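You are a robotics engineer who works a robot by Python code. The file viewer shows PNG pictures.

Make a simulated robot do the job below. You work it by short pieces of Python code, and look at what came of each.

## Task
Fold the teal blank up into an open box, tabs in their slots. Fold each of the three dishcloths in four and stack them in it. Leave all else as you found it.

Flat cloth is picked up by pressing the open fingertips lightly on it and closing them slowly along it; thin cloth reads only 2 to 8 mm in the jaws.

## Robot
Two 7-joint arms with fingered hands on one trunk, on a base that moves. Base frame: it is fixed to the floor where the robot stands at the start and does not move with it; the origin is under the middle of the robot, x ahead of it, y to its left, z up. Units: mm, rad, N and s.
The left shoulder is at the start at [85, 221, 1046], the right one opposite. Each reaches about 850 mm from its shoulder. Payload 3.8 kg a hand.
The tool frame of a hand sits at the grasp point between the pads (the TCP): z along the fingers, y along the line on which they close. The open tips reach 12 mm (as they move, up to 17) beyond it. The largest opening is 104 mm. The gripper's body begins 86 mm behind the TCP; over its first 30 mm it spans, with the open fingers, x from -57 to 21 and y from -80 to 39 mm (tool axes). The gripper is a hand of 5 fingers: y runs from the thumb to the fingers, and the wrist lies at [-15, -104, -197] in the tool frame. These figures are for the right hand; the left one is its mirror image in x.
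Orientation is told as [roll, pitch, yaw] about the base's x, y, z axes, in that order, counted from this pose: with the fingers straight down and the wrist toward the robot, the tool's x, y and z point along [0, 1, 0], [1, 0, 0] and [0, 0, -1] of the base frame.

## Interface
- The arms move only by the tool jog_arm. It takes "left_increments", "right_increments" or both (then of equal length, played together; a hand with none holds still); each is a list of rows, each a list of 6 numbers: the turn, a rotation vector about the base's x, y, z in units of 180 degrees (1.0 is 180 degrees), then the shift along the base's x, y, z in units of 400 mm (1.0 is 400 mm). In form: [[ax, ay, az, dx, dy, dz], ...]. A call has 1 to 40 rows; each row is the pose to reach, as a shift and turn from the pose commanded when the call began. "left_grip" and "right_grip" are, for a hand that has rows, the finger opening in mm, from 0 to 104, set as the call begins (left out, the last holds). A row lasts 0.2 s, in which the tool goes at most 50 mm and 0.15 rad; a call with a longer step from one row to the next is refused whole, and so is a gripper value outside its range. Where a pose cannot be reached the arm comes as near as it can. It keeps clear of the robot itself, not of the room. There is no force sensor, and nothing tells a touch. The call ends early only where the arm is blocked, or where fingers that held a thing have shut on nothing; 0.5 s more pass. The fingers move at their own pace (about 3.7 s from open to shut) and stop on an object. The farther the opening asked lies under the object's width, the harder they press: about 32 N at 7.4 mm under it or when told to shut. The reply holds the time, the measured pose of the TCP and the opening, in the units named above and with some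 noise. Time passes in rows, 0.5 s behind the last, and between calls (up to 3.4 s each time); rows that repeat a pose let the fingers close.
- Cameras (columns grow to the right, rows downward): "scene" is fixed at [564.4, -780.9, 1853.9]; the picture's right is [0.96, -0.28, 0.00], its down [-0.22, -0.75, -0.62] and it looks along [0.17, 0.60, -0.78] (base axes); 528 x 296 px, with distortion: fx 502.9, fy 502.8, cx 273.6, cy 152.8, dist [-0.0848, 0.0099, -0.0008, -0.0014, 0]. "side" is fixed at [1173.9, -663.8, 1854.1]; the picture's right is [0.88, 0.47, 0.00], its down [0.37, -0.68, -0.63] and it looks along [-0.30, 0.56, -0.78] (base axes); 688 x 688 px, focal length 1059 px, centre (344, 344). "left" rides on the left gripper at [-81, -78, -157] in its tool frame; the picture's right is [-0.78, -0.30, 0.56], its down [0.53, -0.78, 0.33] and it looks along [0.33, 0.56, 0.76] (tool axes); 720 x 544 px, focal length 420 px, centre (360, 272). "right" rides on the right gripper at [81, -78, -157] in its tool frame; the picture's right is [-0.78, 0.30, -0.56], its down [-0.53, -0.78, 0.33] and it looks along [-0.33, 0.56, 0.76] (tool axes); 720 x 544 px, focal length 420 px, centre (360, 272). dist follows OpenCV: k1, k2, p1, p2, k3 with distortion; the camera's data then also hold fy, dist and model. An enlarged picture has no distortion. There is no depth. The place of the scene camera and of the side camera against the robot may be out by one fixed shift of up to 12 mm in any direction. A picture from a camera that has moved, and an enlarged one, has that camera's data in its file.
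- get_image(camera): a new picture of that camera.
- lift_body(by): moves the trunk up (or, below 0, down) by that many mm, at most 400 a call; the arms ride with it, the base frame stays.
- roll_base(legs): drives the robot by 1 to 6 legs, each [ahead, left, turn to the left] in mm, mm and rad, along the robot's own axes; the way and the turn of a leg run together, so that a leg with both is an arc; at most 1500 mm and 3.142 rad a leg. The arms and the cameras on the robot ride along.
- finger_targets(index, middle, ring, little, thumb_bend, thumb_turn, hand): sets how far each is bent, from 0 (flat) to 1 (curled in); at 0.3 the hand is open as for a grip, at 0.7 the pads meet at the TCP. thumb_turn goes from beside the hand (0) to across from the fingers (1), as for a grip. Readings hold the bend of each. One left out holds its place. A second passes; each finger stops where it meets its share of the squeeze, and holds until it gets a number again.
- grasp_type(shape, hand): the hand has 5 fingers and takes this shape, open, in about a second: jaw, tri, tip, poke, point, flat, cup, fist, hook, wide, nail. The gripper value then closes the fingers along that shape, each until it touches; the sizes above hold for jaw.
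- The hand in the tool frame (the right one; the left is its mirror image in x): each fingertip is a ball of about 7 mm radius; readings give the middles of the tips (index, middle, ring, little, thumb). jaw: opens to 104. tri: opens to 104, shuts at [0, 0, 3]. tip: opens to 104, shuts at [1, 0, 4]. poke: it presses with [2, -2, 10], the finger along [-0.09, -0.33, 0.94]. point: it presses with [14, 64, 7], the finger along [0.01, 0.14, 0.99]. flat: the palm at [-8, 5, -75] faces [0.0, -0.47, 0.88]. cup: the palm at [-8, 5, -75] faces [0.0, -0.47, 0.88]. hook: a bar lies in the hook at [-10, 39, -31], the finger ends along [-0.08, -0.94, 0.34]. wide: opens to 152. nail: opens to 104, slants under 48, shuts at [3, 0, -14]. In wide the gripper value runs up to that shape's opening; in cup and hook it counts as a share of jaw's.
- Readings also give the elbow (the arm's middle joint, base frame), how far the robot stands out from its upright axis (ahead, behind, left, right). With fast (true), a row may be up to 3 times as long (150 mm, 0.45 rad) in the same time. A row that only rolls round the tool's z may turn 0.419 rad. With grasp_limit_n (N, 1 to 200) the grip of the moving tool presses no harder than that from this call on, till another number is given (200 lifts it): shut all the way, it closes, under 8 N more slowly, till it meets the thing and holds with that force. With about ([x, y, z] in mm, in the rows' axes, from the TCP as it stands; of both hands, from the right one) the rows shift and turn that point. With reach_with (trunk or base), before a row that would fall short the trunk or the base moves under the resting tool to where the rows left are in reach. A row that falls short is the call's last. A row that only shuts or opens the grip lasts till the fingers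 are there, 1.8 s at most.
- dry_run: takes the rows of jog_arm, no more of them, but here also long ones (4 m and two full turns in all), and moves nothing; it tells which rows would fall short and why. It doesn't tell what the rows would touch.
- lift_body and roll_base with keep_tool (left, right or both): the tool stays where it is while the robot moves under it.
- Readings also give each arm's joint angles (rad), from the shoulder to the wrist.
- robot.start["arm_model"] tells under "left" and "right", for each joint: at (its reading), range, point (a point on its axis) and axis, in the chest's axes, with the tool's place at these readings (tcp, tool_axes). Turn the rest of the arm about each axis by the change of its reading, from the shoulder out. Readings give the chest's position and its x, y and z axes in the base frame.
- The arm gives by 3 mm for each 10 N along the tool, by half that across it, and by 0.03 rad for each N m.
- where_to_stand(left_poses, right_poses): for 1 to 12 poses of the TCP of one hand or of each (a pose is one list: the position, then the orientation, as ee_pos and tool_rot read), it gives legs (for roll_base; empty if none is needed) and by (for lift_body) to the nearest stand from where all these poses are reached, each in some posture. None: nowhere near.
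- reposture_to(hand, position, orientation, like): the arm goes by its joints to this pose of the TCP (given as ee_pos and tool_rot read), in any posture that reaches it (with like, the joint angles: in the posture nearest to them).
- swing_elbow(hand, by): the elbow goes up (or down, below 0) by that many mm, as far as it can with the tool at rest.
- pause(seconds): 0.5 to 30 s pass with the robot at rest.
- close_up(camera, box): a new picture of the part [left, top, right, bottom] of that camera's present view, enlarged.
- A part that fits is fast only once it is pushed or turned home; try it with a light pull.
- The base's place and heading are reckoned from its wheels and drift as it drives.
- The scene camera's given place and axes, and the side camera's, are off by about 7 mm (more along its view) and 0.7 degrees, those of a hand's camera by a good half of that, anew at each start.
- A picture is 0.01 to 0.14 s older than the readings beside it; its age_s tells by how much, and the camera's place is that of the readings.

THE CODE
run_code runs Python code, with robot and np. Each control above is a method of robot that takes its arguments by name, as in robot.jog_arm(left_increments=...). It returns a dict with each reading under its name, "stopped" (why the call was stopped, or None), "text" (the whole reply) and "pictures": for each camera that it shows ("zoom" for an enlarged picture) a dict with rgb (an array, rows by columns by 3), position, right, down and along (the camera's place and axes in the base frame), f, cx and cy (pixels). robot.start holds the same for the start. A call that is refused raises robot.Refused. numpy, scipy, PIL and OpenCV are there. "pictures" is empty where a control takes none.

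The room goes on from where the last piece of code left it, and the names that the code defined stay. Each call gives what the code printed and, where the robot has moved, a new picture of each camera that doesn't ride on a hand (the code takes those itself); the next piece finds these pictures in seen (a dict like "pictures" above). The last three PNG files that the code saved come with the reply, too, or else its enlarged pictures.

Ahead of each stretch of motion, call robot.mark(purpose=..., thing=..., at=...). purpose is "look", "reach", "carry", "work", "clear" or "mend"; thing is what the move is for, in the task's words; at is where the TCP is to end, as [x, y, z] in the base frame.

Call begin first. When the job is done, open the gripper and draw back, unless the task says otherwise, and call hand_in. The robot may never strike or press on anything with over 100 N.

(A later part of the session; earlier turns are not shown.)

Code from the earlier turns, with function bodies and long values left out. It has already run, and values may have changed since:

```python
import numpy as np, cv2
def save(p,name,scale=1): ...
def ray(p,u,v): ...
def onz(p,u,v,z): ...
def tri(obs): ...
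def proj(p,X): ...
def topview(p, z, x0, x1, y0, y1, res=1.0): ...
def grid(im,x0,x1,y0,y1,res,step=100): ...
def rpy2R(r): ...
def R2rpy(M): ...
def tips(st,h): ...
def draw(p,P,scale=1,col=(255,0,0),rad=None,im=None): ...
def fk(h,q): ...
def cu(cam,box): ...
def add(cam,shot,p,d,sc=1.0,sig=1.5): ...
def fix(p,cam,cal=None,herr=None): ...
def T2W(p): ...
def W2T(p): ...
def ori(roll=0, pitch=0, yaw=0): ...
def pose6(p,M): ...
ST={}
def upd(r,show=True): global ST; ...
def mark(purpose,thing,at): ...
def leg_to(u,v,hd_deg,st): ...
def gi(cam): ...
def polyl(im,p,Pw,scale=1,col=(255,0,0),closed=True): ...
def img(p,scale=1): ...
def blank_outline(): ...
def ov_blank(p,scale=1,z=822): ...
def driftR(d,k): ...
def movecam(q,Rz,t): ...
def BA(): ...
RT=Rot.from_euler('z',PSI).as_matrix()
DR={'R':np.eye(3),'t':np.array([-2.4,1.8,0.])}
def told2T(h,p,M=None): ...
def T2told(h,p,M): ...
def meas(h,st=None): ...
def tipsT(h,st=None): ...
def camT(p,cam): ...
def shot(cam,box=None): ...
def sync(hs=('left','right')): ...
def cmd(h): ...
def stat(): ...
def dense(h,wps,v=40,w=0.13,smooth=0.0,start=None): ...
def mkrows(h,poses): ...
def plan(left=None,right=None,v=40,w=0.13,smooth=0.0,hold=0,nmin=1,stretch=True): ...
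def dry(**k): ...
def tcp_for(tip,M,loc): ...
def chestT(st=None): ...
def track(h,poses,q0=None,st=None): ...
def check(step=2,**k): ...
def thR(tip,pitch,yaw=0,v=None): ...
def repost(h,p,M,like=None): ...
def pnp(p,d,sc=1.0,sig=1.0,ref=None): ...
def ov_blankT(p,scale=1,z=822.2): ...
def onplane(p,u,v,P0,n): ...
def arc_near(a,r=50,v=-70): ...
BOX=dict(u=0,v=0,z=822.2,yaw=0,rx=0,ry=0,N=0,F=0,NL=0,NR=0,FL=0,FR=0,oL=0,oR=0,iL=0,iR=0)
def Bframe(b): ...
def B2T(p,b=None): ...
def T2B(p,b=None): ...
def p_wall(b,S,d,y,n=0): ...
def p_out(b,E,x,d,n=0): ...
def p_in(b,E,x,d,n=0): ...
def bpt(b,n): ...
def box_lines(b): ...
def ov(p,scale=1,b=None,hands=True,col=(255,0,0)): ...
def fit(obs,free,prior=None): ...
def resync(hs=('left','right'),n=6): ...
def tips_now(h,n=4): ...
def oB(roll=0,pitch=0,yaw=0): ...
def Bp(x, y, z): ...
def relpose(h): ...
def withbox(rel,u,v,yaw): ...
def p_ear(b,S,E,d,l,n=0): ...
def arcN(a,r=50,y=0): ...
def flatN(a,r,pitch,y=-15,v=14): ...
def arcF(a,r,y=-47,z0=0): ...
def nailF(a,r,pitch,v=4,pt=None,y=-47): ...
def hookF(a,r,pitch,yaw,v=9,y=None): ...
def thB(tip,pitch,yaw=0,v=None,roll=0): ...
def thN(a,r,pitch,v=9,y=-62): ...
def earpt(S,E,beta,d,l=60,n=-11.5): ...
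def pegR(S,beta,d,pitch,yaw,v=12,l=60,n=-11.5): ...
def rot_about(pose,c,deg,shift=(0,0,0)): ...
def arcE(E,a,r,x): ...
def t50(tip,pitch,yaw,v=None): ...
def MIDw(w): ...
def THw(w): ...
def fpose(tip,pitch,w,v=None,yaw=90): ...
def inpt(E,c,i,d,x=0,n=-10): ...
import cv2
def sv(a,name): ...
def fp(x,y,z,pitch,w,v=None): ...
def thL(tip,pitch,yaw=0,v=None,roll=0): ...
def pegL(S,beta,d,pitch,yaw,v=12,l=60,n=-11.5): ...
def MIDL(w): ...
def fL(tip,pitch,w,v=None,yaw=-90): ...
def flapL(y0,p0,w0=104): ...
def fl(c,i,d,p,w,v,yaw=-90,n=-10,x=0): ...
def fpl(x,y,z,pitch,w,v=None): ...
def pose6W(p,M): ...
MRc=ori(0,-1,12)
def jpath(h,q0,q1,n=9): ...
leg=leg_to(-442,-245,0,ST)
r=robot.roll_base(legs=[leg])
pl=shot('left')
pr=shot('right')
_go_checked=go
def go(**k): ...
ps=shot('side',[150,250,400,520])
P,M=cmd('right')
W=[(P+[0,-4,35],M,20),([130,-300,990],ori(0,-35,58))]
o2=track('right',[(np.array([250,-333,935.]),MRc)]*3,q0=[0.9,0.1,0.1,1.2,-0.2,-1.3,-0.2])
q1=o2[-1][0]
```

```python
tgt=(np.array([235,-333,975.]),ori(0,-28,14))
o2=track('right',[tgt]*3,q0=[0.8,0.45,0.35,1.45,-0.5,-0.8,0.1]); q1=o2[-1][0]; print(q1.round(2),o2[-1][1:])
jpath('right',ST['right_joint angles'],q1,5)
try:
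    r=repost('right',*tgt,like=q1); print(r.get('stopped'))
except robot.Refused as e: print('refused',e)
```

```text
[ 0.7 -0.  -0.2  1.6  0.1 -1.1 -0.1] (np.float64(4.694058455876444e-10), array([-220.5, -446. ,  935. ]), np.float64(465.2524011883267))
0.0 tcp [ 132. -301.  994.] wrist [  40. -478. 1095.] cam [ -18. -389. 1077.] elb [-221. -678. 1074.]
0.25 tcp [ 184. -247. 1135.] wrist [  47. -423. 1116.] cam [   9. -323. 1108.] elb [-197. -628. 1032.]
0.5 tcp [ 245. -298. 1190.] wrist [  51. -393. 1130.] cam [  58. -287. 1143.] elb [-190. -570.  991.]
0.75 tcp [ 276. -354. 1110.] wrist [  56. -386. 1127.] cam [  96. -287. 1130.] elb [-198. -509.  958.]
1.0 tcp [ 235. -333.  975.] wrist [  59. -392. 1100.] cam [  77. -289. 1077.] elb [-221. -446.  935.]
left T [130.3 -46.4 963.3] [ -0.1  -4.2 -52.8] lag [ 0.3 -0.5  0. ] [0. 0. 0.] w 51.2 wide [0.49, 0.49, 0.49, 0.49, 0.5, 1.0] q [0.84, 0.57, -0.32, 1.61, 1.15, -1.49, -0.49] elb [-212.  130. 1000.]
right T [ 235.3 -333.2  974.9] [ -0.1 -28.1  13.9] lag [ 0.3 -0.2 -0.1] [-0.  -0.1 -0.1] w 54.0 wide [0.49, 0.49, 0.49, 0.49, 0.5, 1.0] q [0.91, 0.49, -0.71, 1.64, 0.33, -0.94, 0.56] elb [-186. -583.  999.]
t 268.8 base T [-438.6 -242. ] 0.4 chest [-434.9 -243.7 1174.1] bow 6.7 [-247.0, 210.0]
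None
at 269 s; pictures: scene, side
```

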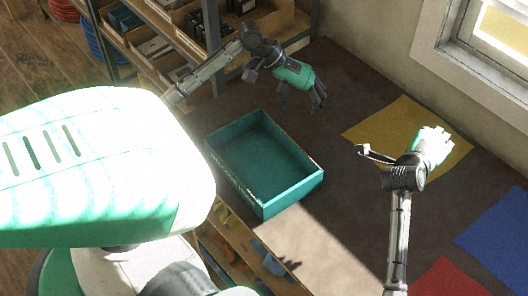

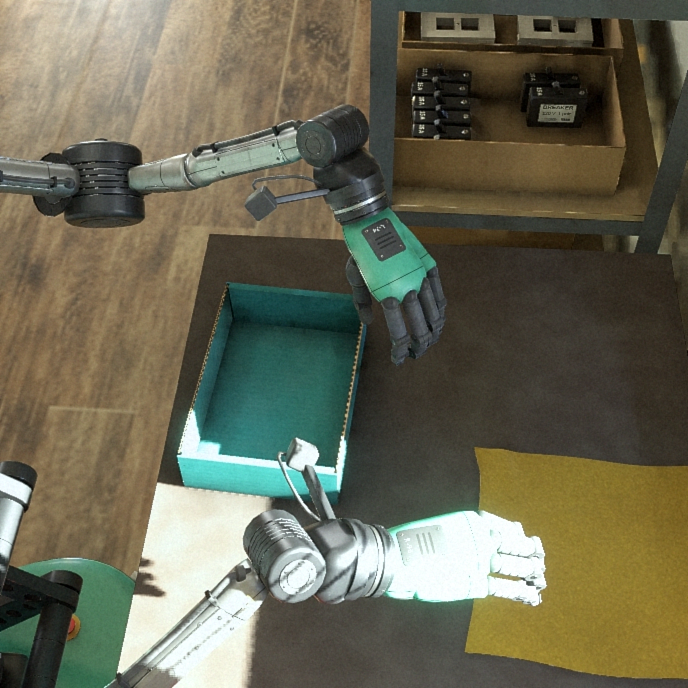

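```python
ps=shot('side'); pl=shot('left'); pr=shot('right'); pc=shot('scene',[264,60,528,208])
def cmask(p,col):
    hsv=cv2.cvtColor(np.asarray(p['rgb']).astype(np.uint8),cv2.COLOR_RGB2HSV).astype(int); h,s,v=hsv[...,0],hsv[...,1],hsv[...,2]
    if col=='y': m=(h>17)&(h<32)&(s>130)&(v>60)
    if col=='b': m=(h>103)&(h<122)&(s>70)&(v>50)
    if col=='r': m=((h<6)|(h>170))&(s>100)&(v>60)
    return m
def tv(p,u0=-130,u1=500,v0=-800,v1=100,res=1.0,z=821.5): return grid(topview(p,z,u0,u1,v0,v1,res),u0,u1,v0,v1,res)
a=[topview(p,821.5,150,500,-420,-20,0.8) for p in (ps,pl,pr,shot('scene'))]
a=[grid(x,150,500,-420,-20,0.8,50) for x in a]
sv(np.vstack([np.hstack(a[:2]),np.hstack(a[2:])]),'a.png')
sv(ov(shot('side',[340,240,620,640]),1.5),'b.png')
```

```text
at 269 s; pictures: a.png, b.png
```

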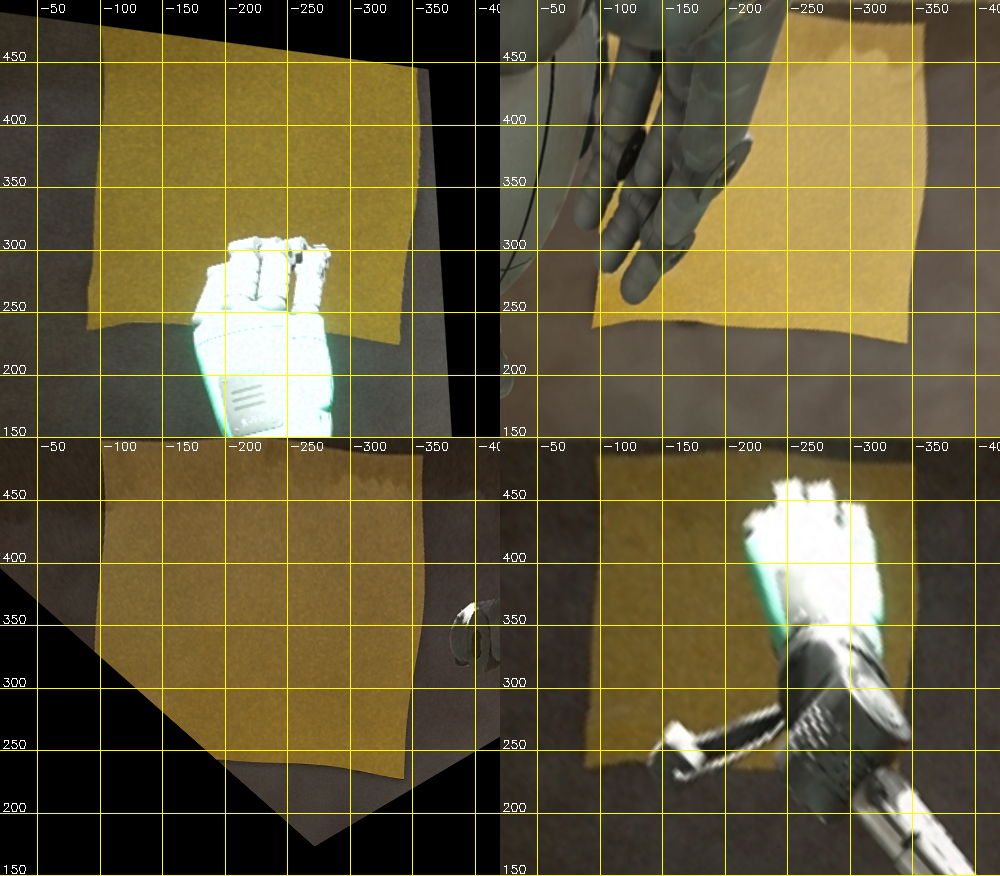

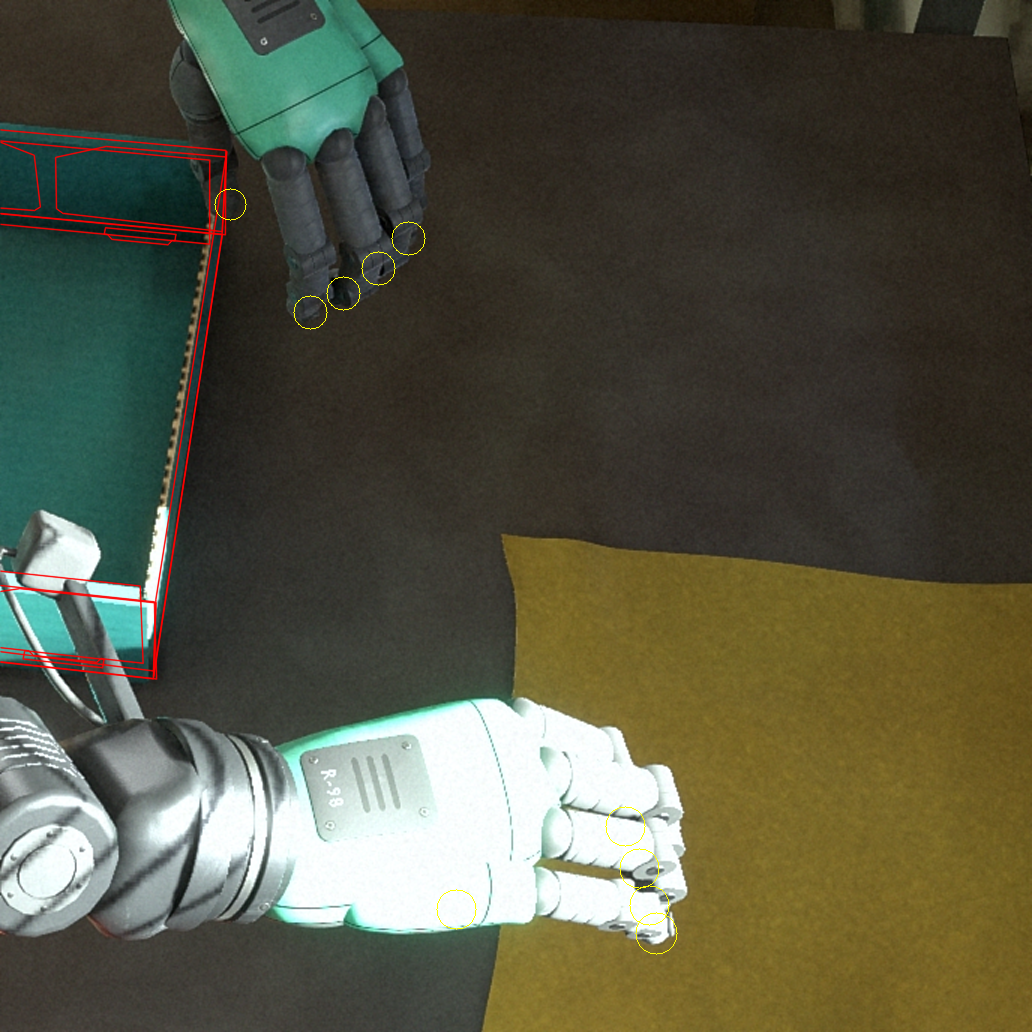

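```python
DR['t']=DR['t']+RT@np.array([-1.5,3.5,0])
MLc=ori(0,-1,-12); MRc=ori(0,-1,12)
mark('reach','yellow dishcloth',[272,-322,831])
go(left=[([230,-95,925],ori(0,-2,-22)),([280,-114,868],MLc,30),([281,-114,840],MLc,15),([281,-114,830.5],MLc,5)],
   right=[([255,-330,925],ori(0,-12,13)),([271,-323,868],MRc,30),([272,-323,840],MRc,15),([272,-323,830.5],MRc,5)],smooth=0.5)
print(tipsT('left').round(1),tipsT('right').round(1))
pl=shot('left'); pr=shot('right'); sv(ov(pl,1.3),'b.png'); sv(ov(pr,1.3),'c.png')
```

```text
left T [ 280.3 -114.7  832.9] [  0.1  -1.2 -12.2] lag [-0.7 -0.7  2.4] [ 0.1 -0.2 -0.2] w 51.0 wide [0.49, 0.49, 0.49, 0.49, 0.51, 1.0] q [1.1, 0.11, -0.58, 0.77, 0.47, -0.98, 0.1] elb [-140.   -4. 1030.]
right T [ 272.  -322.6  833.4] [ 0.  -1.  11.9] lag [0.  0.4 2.9] [-0.   0.  -0.1] w 54.0 wide [0.49, 0.49, 0.49, 0.49, 0.5, 1.0] q [1.16, 0.14, -0.79, 0.79, 0.57, -0.96, 0.26] elb [-132. -483. 1040.]
t 271.3 base T [-438.7 -242.1] 0.3 chest [-436.4 -243.9 1174.4] bow 6.6 [-247.0, 210.0]
[[ 312.7 -128.4  829.5]
 [ 315.8 -111.3  829.6]
 [ 319.8  -94.1  834. ]
 [ 325.2  -81.6  846.6]
 [ 247.1 -107.5  829.1]] [[ 303.4 -310.2  829.6]
 [ 307.3 -326.8  830.7]
 [ 310.9 -341.7  833.9]
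 [ 316.1 -356.7  846.7]
 [ 238.7 -329.9  829.7]]
at 271 s; pictures: scene, side, b.png, c.png
```

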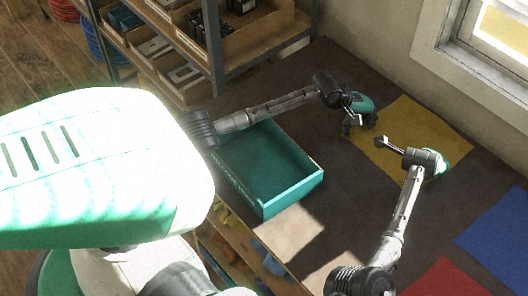

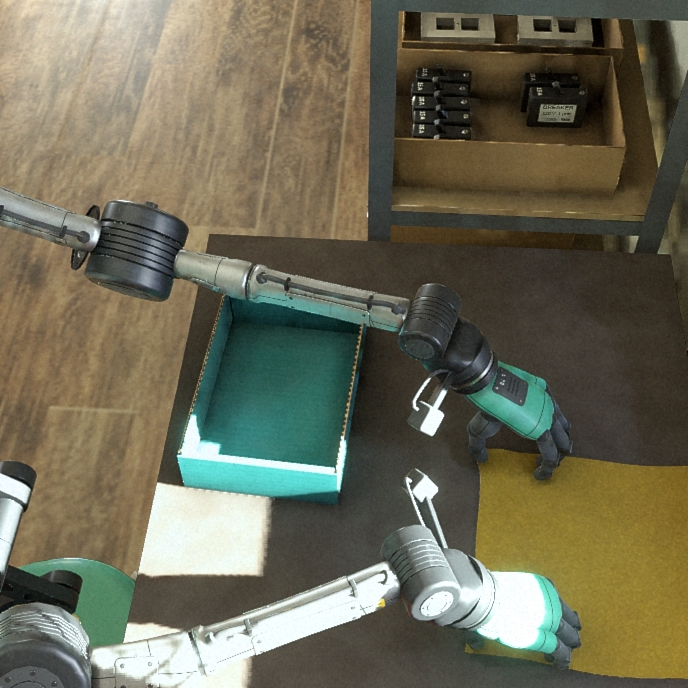

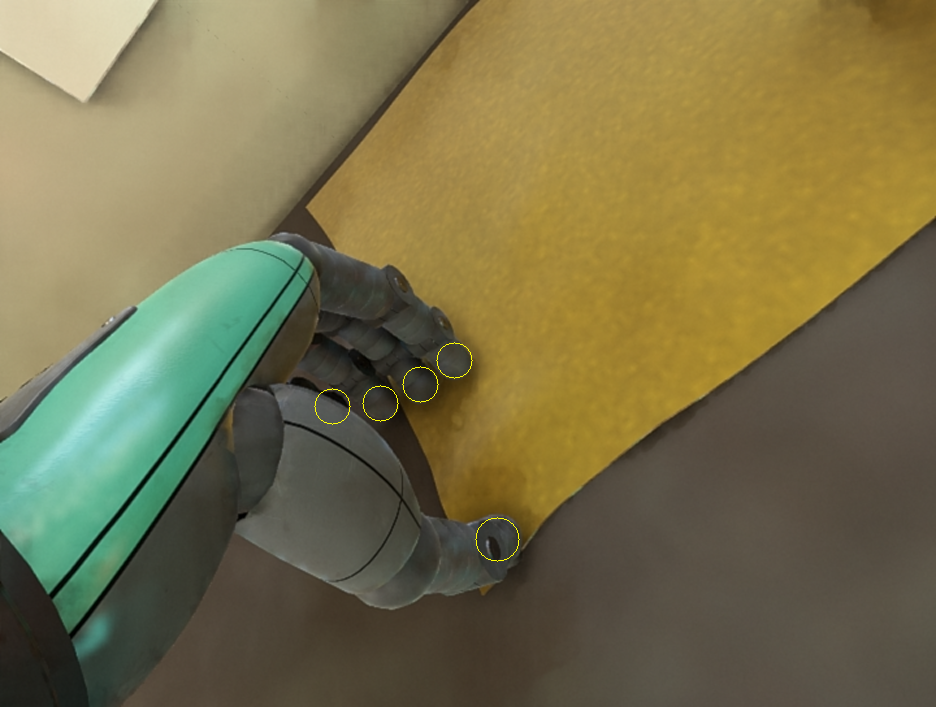

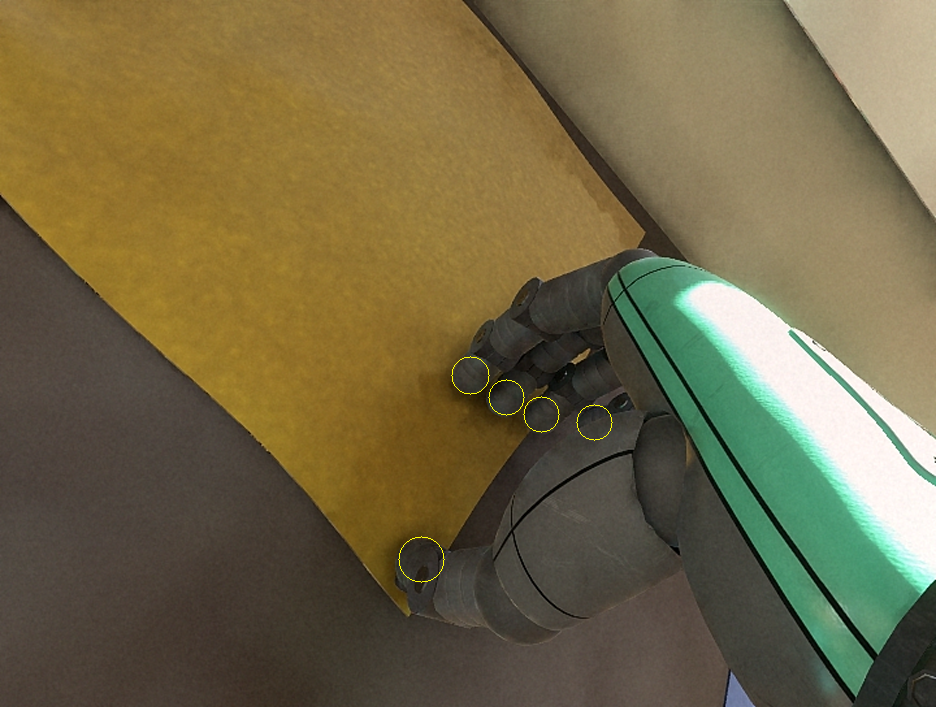

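```python
PL,_=cmd('left'); PR,_=cmd('right')
mark('carry','yellow dishcloth',PR+[-105,0,0])
go(left=[(PL+[-105,0,0.5],MLc,11)],right=[(PR+[-105,0,0.5],MRc,11)],smooth=0.5)
mark('reach','yellow dishcloth',[250,-332,831])
go(left=[(PL+[-105,0,16],MLc,10),([225,-118,862],MLc,25)],right=[(PR+[-105,0,16],MRc,10),([217,-328,862],MRc,25)],smooth=0.5,lg=55)
def views(u0,u1,v0,v1,res=0.8,z=821.5,name='a.png',step=50,cams=('side','left','right','scene')):
    global PV
    PV={c:shot(c) for c in cams}
    a=[grid(topview(PV[c],z,u0,u1,v0,v1,res),u0,u1,v0,v1,res,step) for c in cams]
    sv(np.vstack([np.hstack(a[:2]),np.hstack(a[2:])]) if len(a)==4 else np.hstack(a),name)
views(80,430,-420,-20)
sv(ov(PV['left'],1.3),'b.png'); sv(ov(PV['right'],1.3),'c.png')
```

```text
left T [ 175.7 -114.6  832.5] [  0.1  -1.  -12.2] lag [-0.3 -0.6  1.5] [ 0.1  0.  -0.2] w 54.0 wide [0.49, 0.49, 0.49, 0.49, 0.49, 1.0] q [0.74, 0.33, -0.56, 1.48, 0.39, -1.23, 0.31] elb [-214.   58.  957.]
right T [ 167.  -323.   833.3] [ 0.  -1.1 11.9] lag [-0.  -0.   2.3] [ 0.  -0.1 -0.1] w 54.2 wide [0.49, 0.49, 0.49, 0.49, 0.5, 1.0] q [0.87, 0.42, -0.82, 1.5, 0.48, -1.19, 0.53] elb [-190. -562.  984.]
t 273.8 base T [-438.7 -242.1] 0.4 chest [-436.1 -244.  1175.4] bow 6.6 [-247.0, 210.0]
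left T [ 223.5 -118.5  862.6] [  0.1  -1.1 -12.2] lag [-1.5 -0.5  0.6] [ 0.1 -0.1 -0.2] w 54.5 wide [0.49, 0.49, 0.49, 0.48, 0.48, 1.0] q [0.91, 0.24, -0.56, 1.26, 0.42, -1.21, 0.24] elb [-175.   35.  988.]
right T [ 216.8 -328.   862.4] [ 0.  -1.  11.9] lag [-0.2 -0.   0.4] [-0.   0.  -0.1] w 54.2 wide [0.49, 0.49, 0.49, 0.49, 0.49, 1.0] q [1.01, 0.33, -0.79, 1.27, 0.54, -1.18, 0.42] elb [-159. -539. 1010.]
t 276.0 base T [-438.6 -242. ] 0.4 chest [-435.2 -243.9 1174.9] bow 6.7 [-247.0, 210.0]
at 276 s; pictures: scene, side, a.png, b.png, c.png
```

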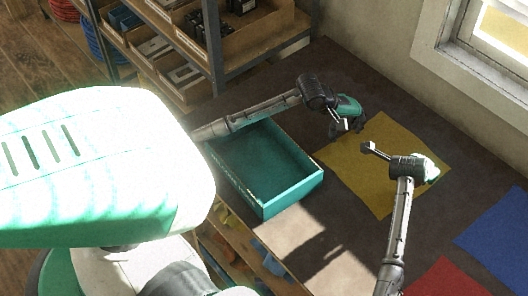

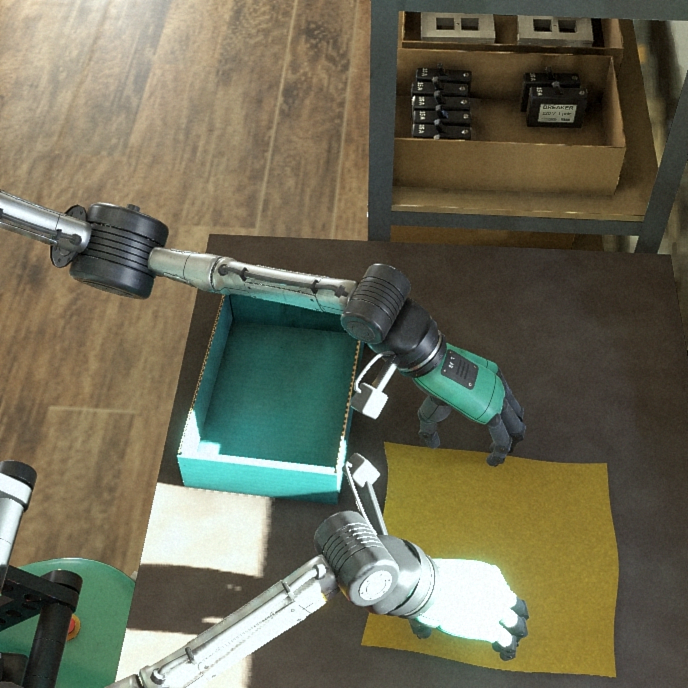

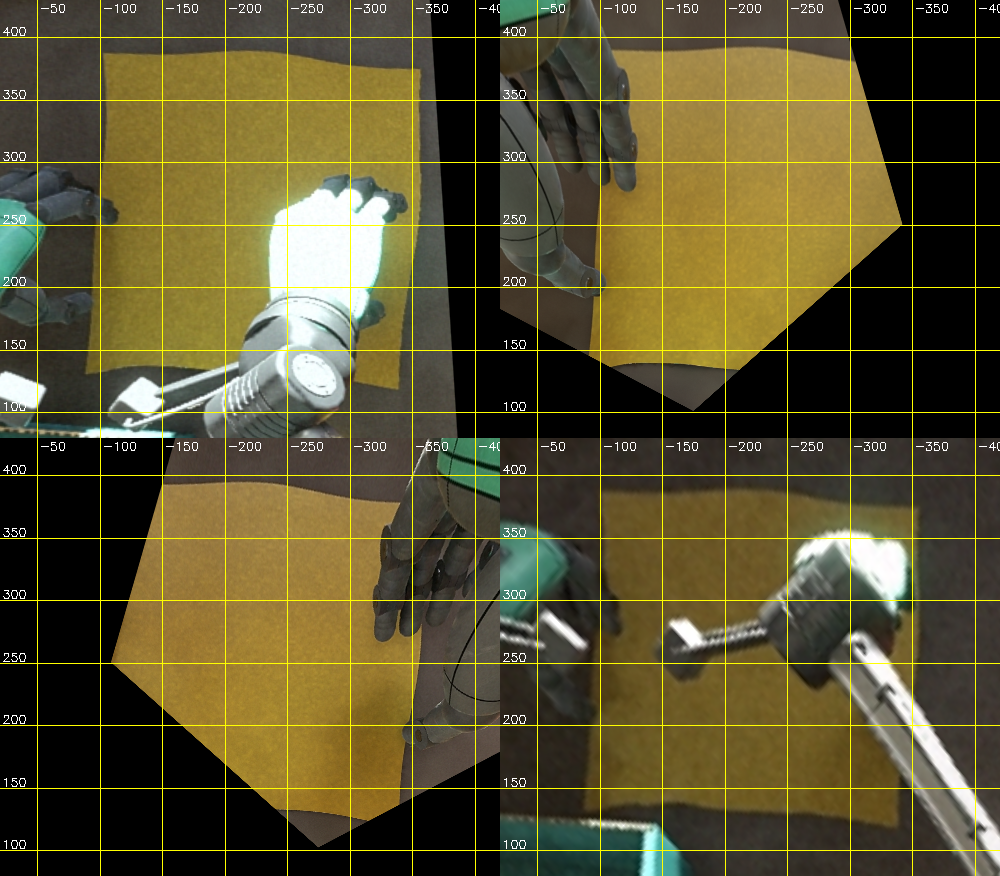

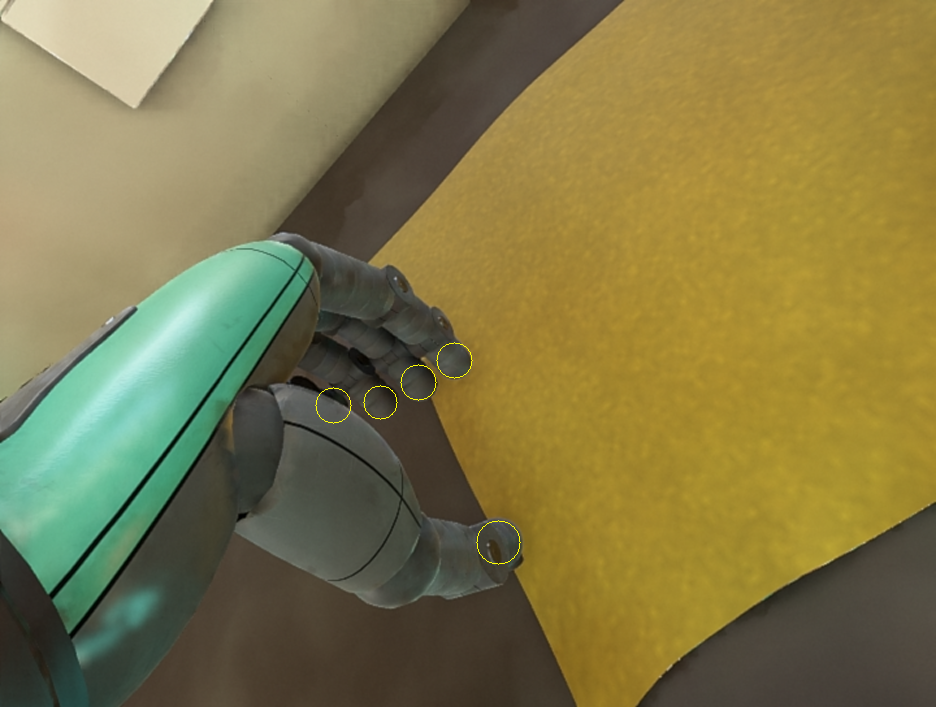

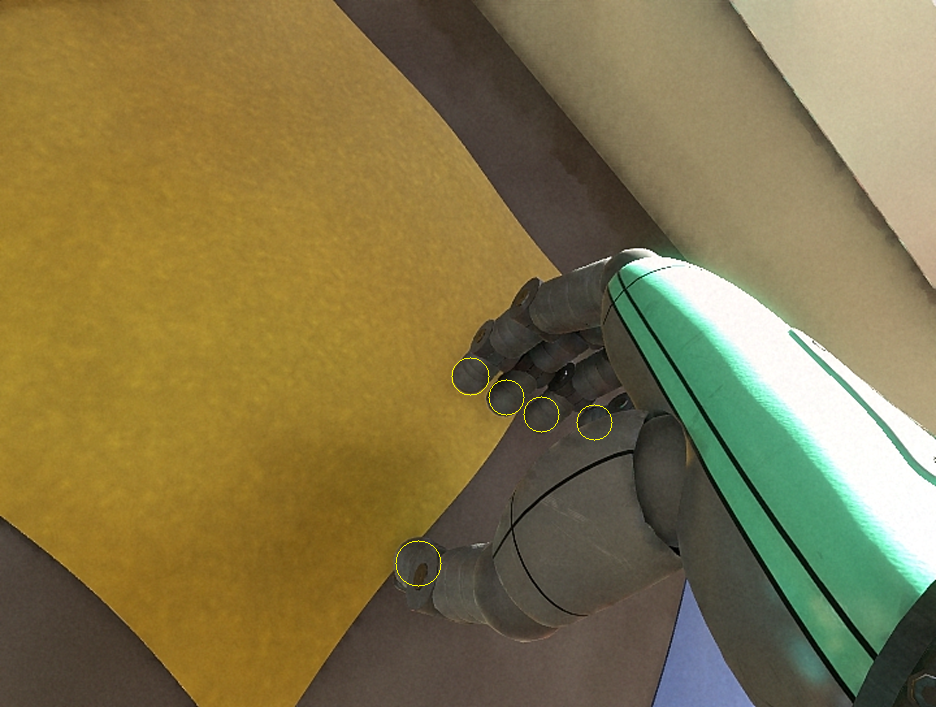

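```python
MLc=ori(0,-1,-10); MRc=ori(0,-1,5)
go(left=[([257,-122,845],MLc,20),([259,-122,838],MLc,8),([259,-122,831],MLc,4)],right=[([247,-328,845],MRc,20),([249,-328,838],MRc,8),([249,-328,831],MRc,4)],smooth=0.4)
mark('work','yellow dishcloth',[249,-328,831])
go(left=[([259,-122,831],MLc)],right=[([249,-328,831],MRc)],lg=0,rg=0,nmin=10)
pl=shot('left'); pr=shot('right'); sv(ov(pl,1.3),'b.png'); sv(ov(pr,1.3),'c.png'); sv(img(shot('side',[360,400,660,688]),1.5),'a.png')
```

```text
left T [ 257.1 -122.9  833. ] [ 0.  -0.9 -9.9] lag [-1.9 -0.9  2. ] [0.  0.1 0.1] w 54.5 wide [0.49, 0.49, 0.49, 0.48, 0.48, 1.0] q [1.0, 0.14, -0.58, 0.97, 0.39, -1.07, 0.22] elb [-157.    5. 1006.]
right T [ 249.2 -327.9  833.5] [-0.2 -1.   5.2] lag [0.2 0.1 2.5] [-0.2  0.   0.2] w 54.2 wide [0.49, 0.49, 0.49, 0.49, 0.49, 1.0] q [1.07, 0.21, -0.8, 1.01, 0.44, -1.08, 0.48] elb [-146. -504. 1019.]
t 277.4 base T [-438.7 -242.1] 0.4 chest [-436.3 -243.8 1175.6] bow 6.6 [-247.0, 210.0]
left T [ 256.9 -123.1  833.9] [ 0.  -0.9 -9.9] lag [-2.1 -1.1  2.9] [0.  0.1 0.1] w 0.0 wide [0.7, 0.71, 0.72, 0.72, 0.71, 1.0] q [1.0, 0.15, -0.57, 0.97, 0.39, -1.07, 0.22] elb [-156.    6. 1006.]
right T [ 249.  -327.5  834.6] [-0.2 -1.3  5.3] lag [-0.   0.5  3.6] [-0.1 -0.3  0.3] w 0.0 wide [0.7, 0.71, 0.72, 0.72, 0.72, 1.0] q [1.06, 0.22, -0.8, 1.02, 0.44, -1.08, 0.49] elb [-146. -504. 1019.]
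t 281.9 base T [-438.6 -242. ] 0.4 chest [-436.3 -243.9 1175.5] bow 6.6 [-247.0, 210.0]
at 282 s; pictures: scene, side, b.png, c.png, a.png
```

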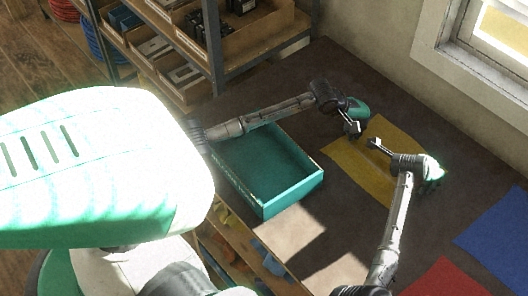

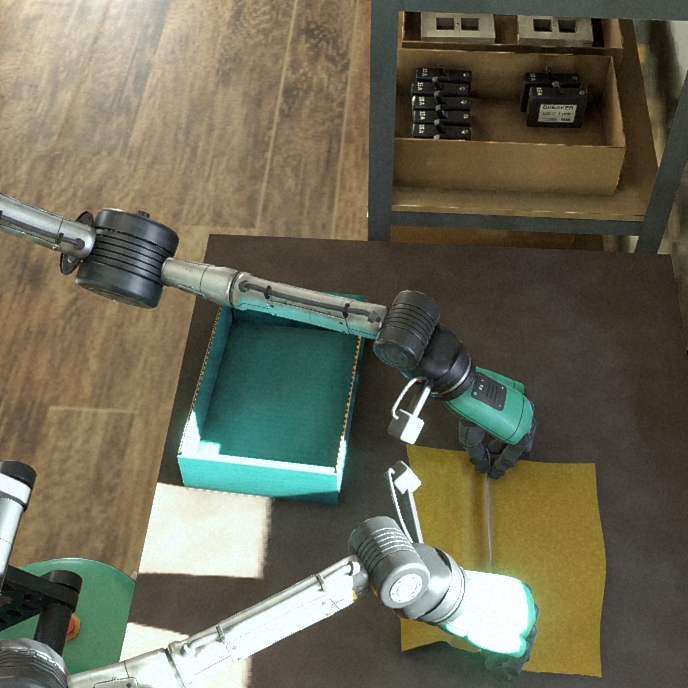

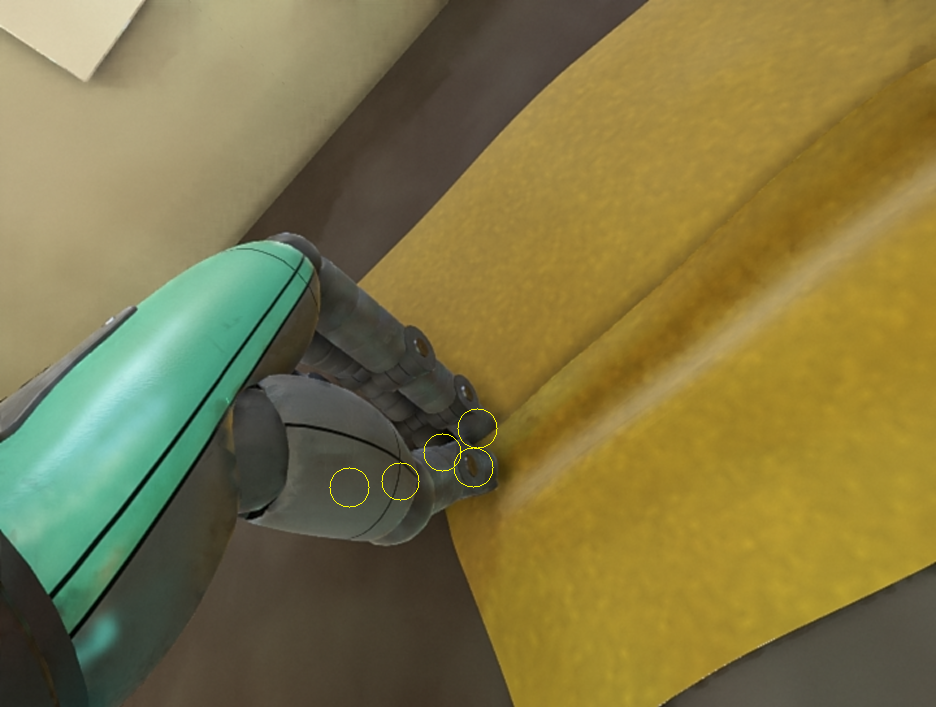

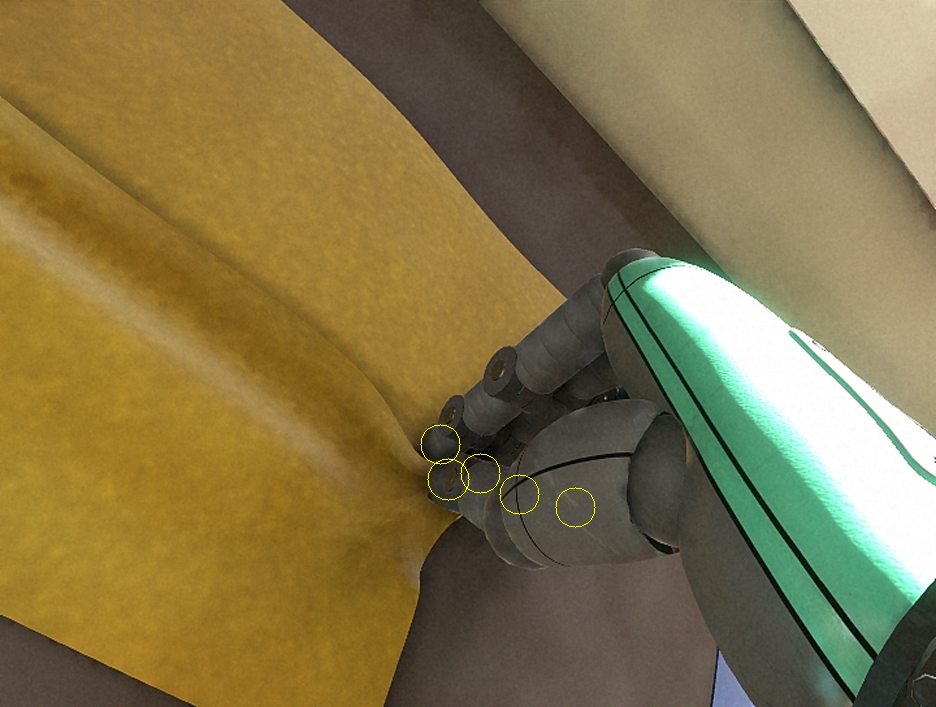

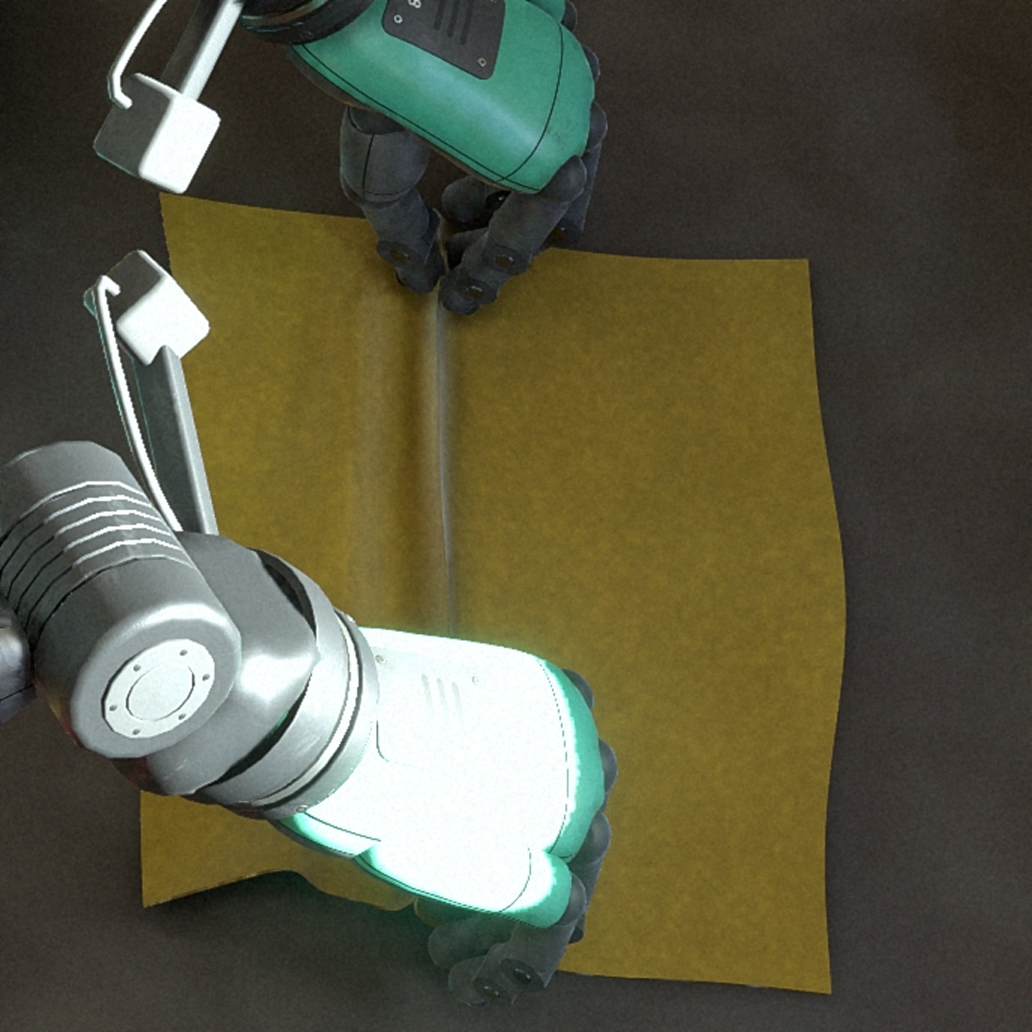

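```python
mark('carry','yellow dishcloth',[235,-335,900])
go(left=[([257,-123,850],MLc,8),([245,-128,895],MLc,14)],right=[([247,-329,850],MRc,8),([235,-334,895],MRc,14)],smooth=0.5)
pl=shot('left'); pr=shot('right'); sv(ov(pl,1.3),'b.png'); sv(ov(pr,1.3),'c.png'); sv(img(shot('side',[360,400,660,688]),1.5),'a.png')
```

```text
left T [ 243.3 -129.1  895.9] [ 0.  -0.8 -9.9] lag [-1.7 -1.1  0.9] [0.  0.2 0.1] w 0.0 wide [0.7, 0.71, 0.72, 0.72, 0.71, 1.0] q [1.03, 0.19, -0.58, 1.17, 0.42, -1.25, 0.28] elb [-153.   19. 1013.]
right T [ 235.  -334.1  895.1] [-0.2 -1.1  5.2] lag [-0.  -0.1  0.1] [-0.2 -0.1  0.2] w 0.0 wide [0.7, 0.71, 0.72, 0.72, 0.72, 1.0] q [1.1, 0.29, -0.78, 1.22, 0.49, -1.25, 0.51] elb [-146. -527. 1029.]
t 283.6 base T [-438.7 -242.1] 0.4 chest [-435.4 -244.  1174.9] bow 6.7 [-247.0, 210.0]
at 284 s; pictures: scene, side, b.png, c.png, a.png
```

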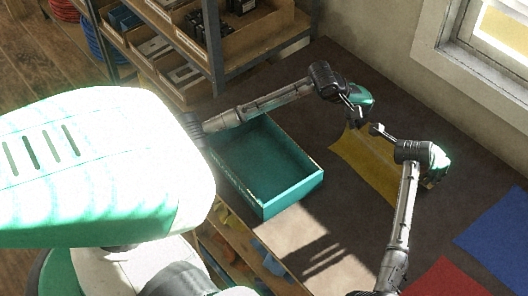

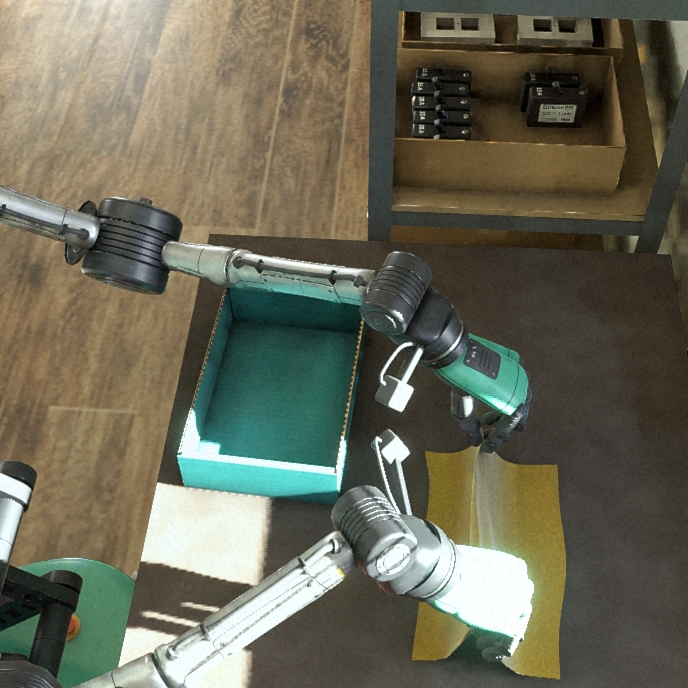

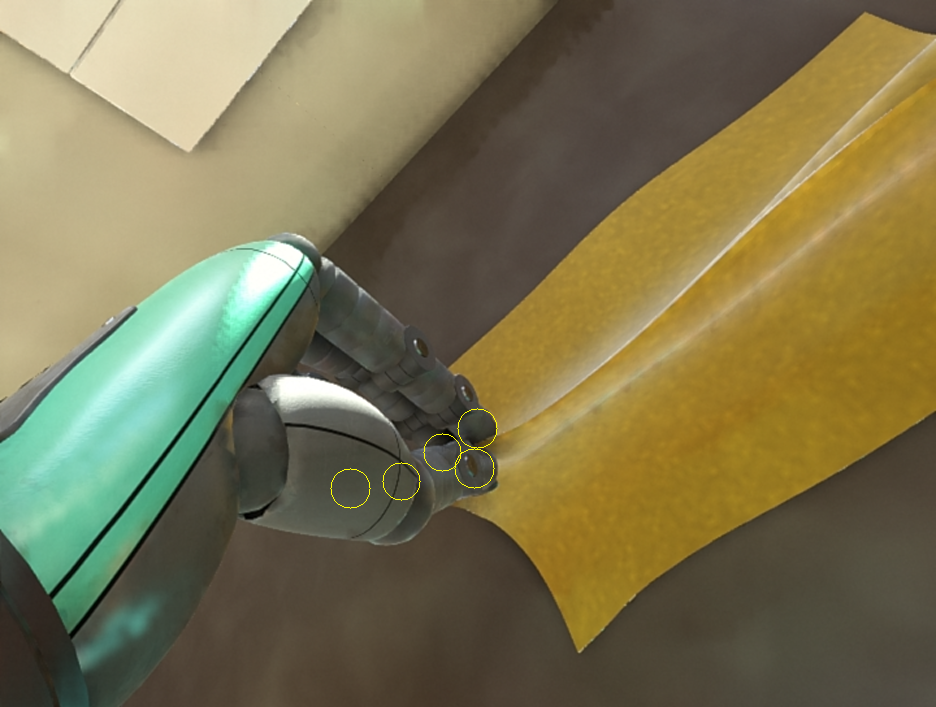

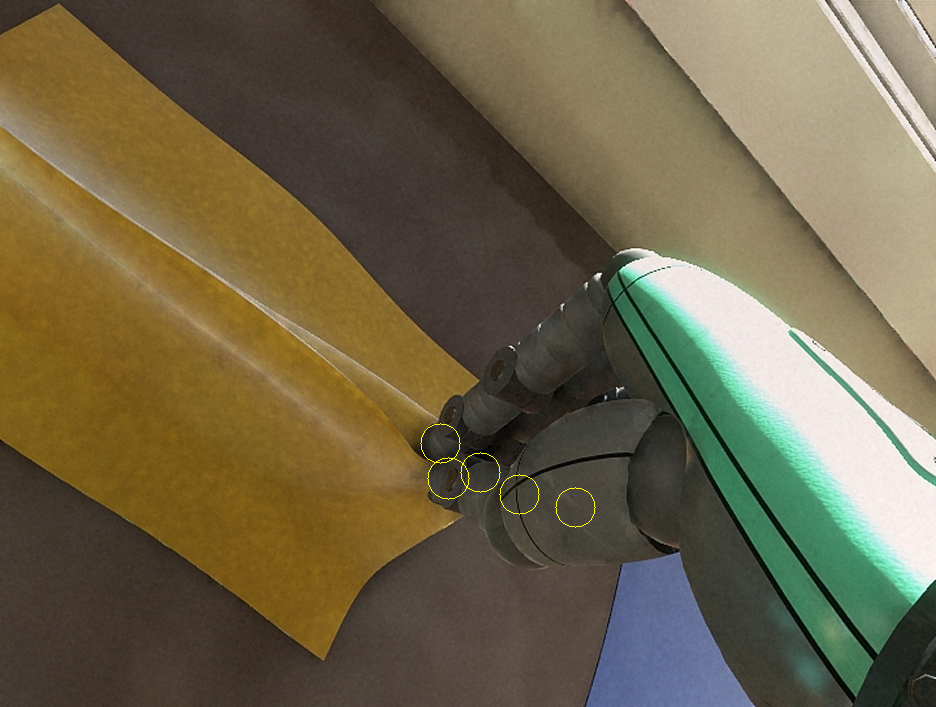

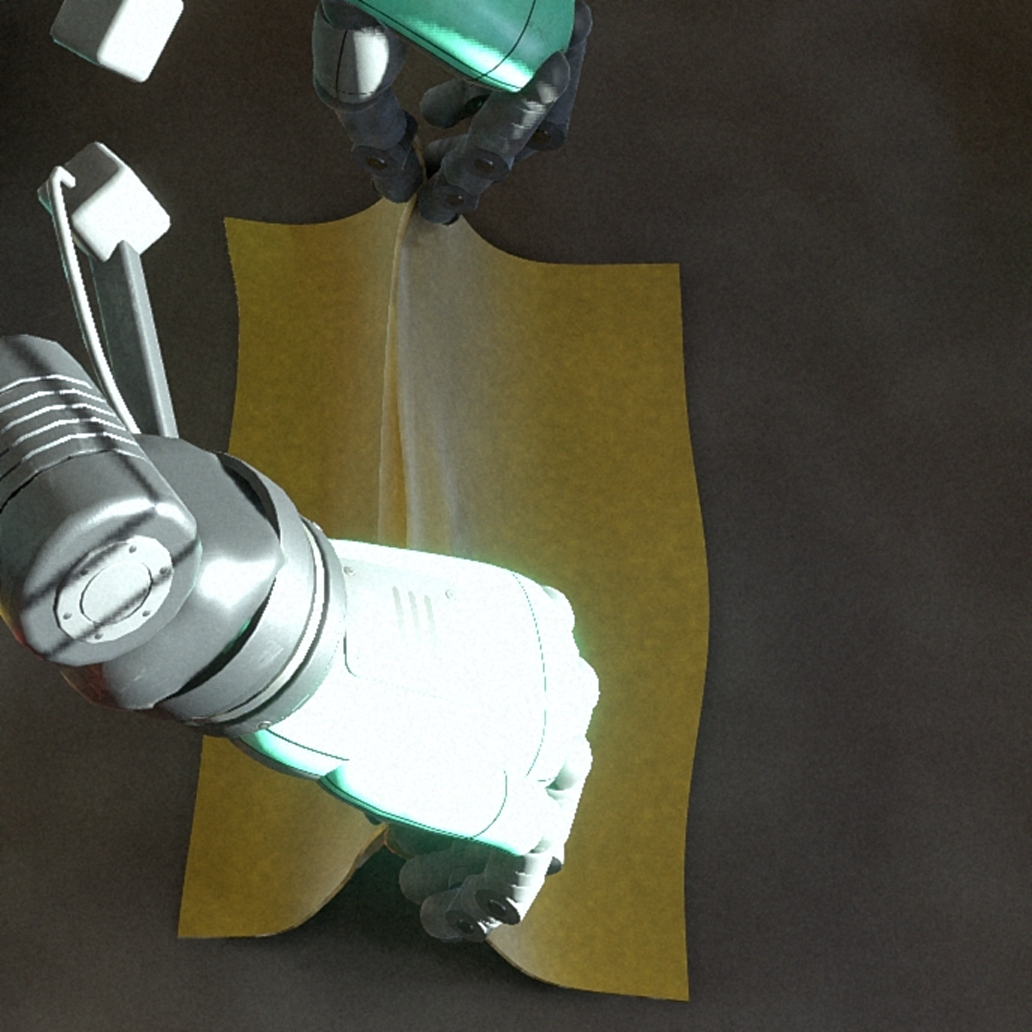

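```python
MLc=ori(0,-1,-7); MRc=ori(0,-1,8)
mark('carry','yellow dishcloth',[200,-444,962])
go(left=[([235,-140,950],ori(0,-1,-9),16),([222,-190,968],MLc,20),([200,-237,964],MLc,14)],right=[([228,-346,950],ori(0,-1,6),16),([220,-396,968],MRc,20),([200,-444,964],MRc,14)],smooth=1.0)
pl=shot('left'); pr=shot('right'); sv(ov(pl,1.3),'b.png'); sv(ov(pr,1.3),'c.png'); sv(img(shot('scene',[300,130,528,296]),2),'a.png')
```

```text
left T [ 198.6 -238.5  964.8] [ 0.  -0.9 -7. ] lag [-1.4 -1.5  0.8] [0.  0.1 0. ] w 0.0 wide [0.7, 0.71, 0.72, 0.72, 0.71, 1.0] q [1.12, 0.06, -0.72, 1.3, 0.33, -1.48, 0.56] elb [-138.  -24. 1033.]
right T [ 200.4 -444.2  964.2] [-0.1 -1.1  7.8] lag [ 0.4 -0.2  0.2] [-0.1 -0.1 -0.2] w 0.0 wide [0.7, 0.71, 0.72, 0.72, 0.72, 1.0] q [1.04, 0.58, -0.61, 1.5, 0.7, -1.39, 0.34] elb [-176. -608. 1037.]
t 286.5 base T [-438.7 -242.1] 0.4 chest [-435.2 -243.9 1174.8] bow 6.7 [-247.0, 210.0]
at 287 s; pictures: scene, side, b.png, c.png, a.png
```

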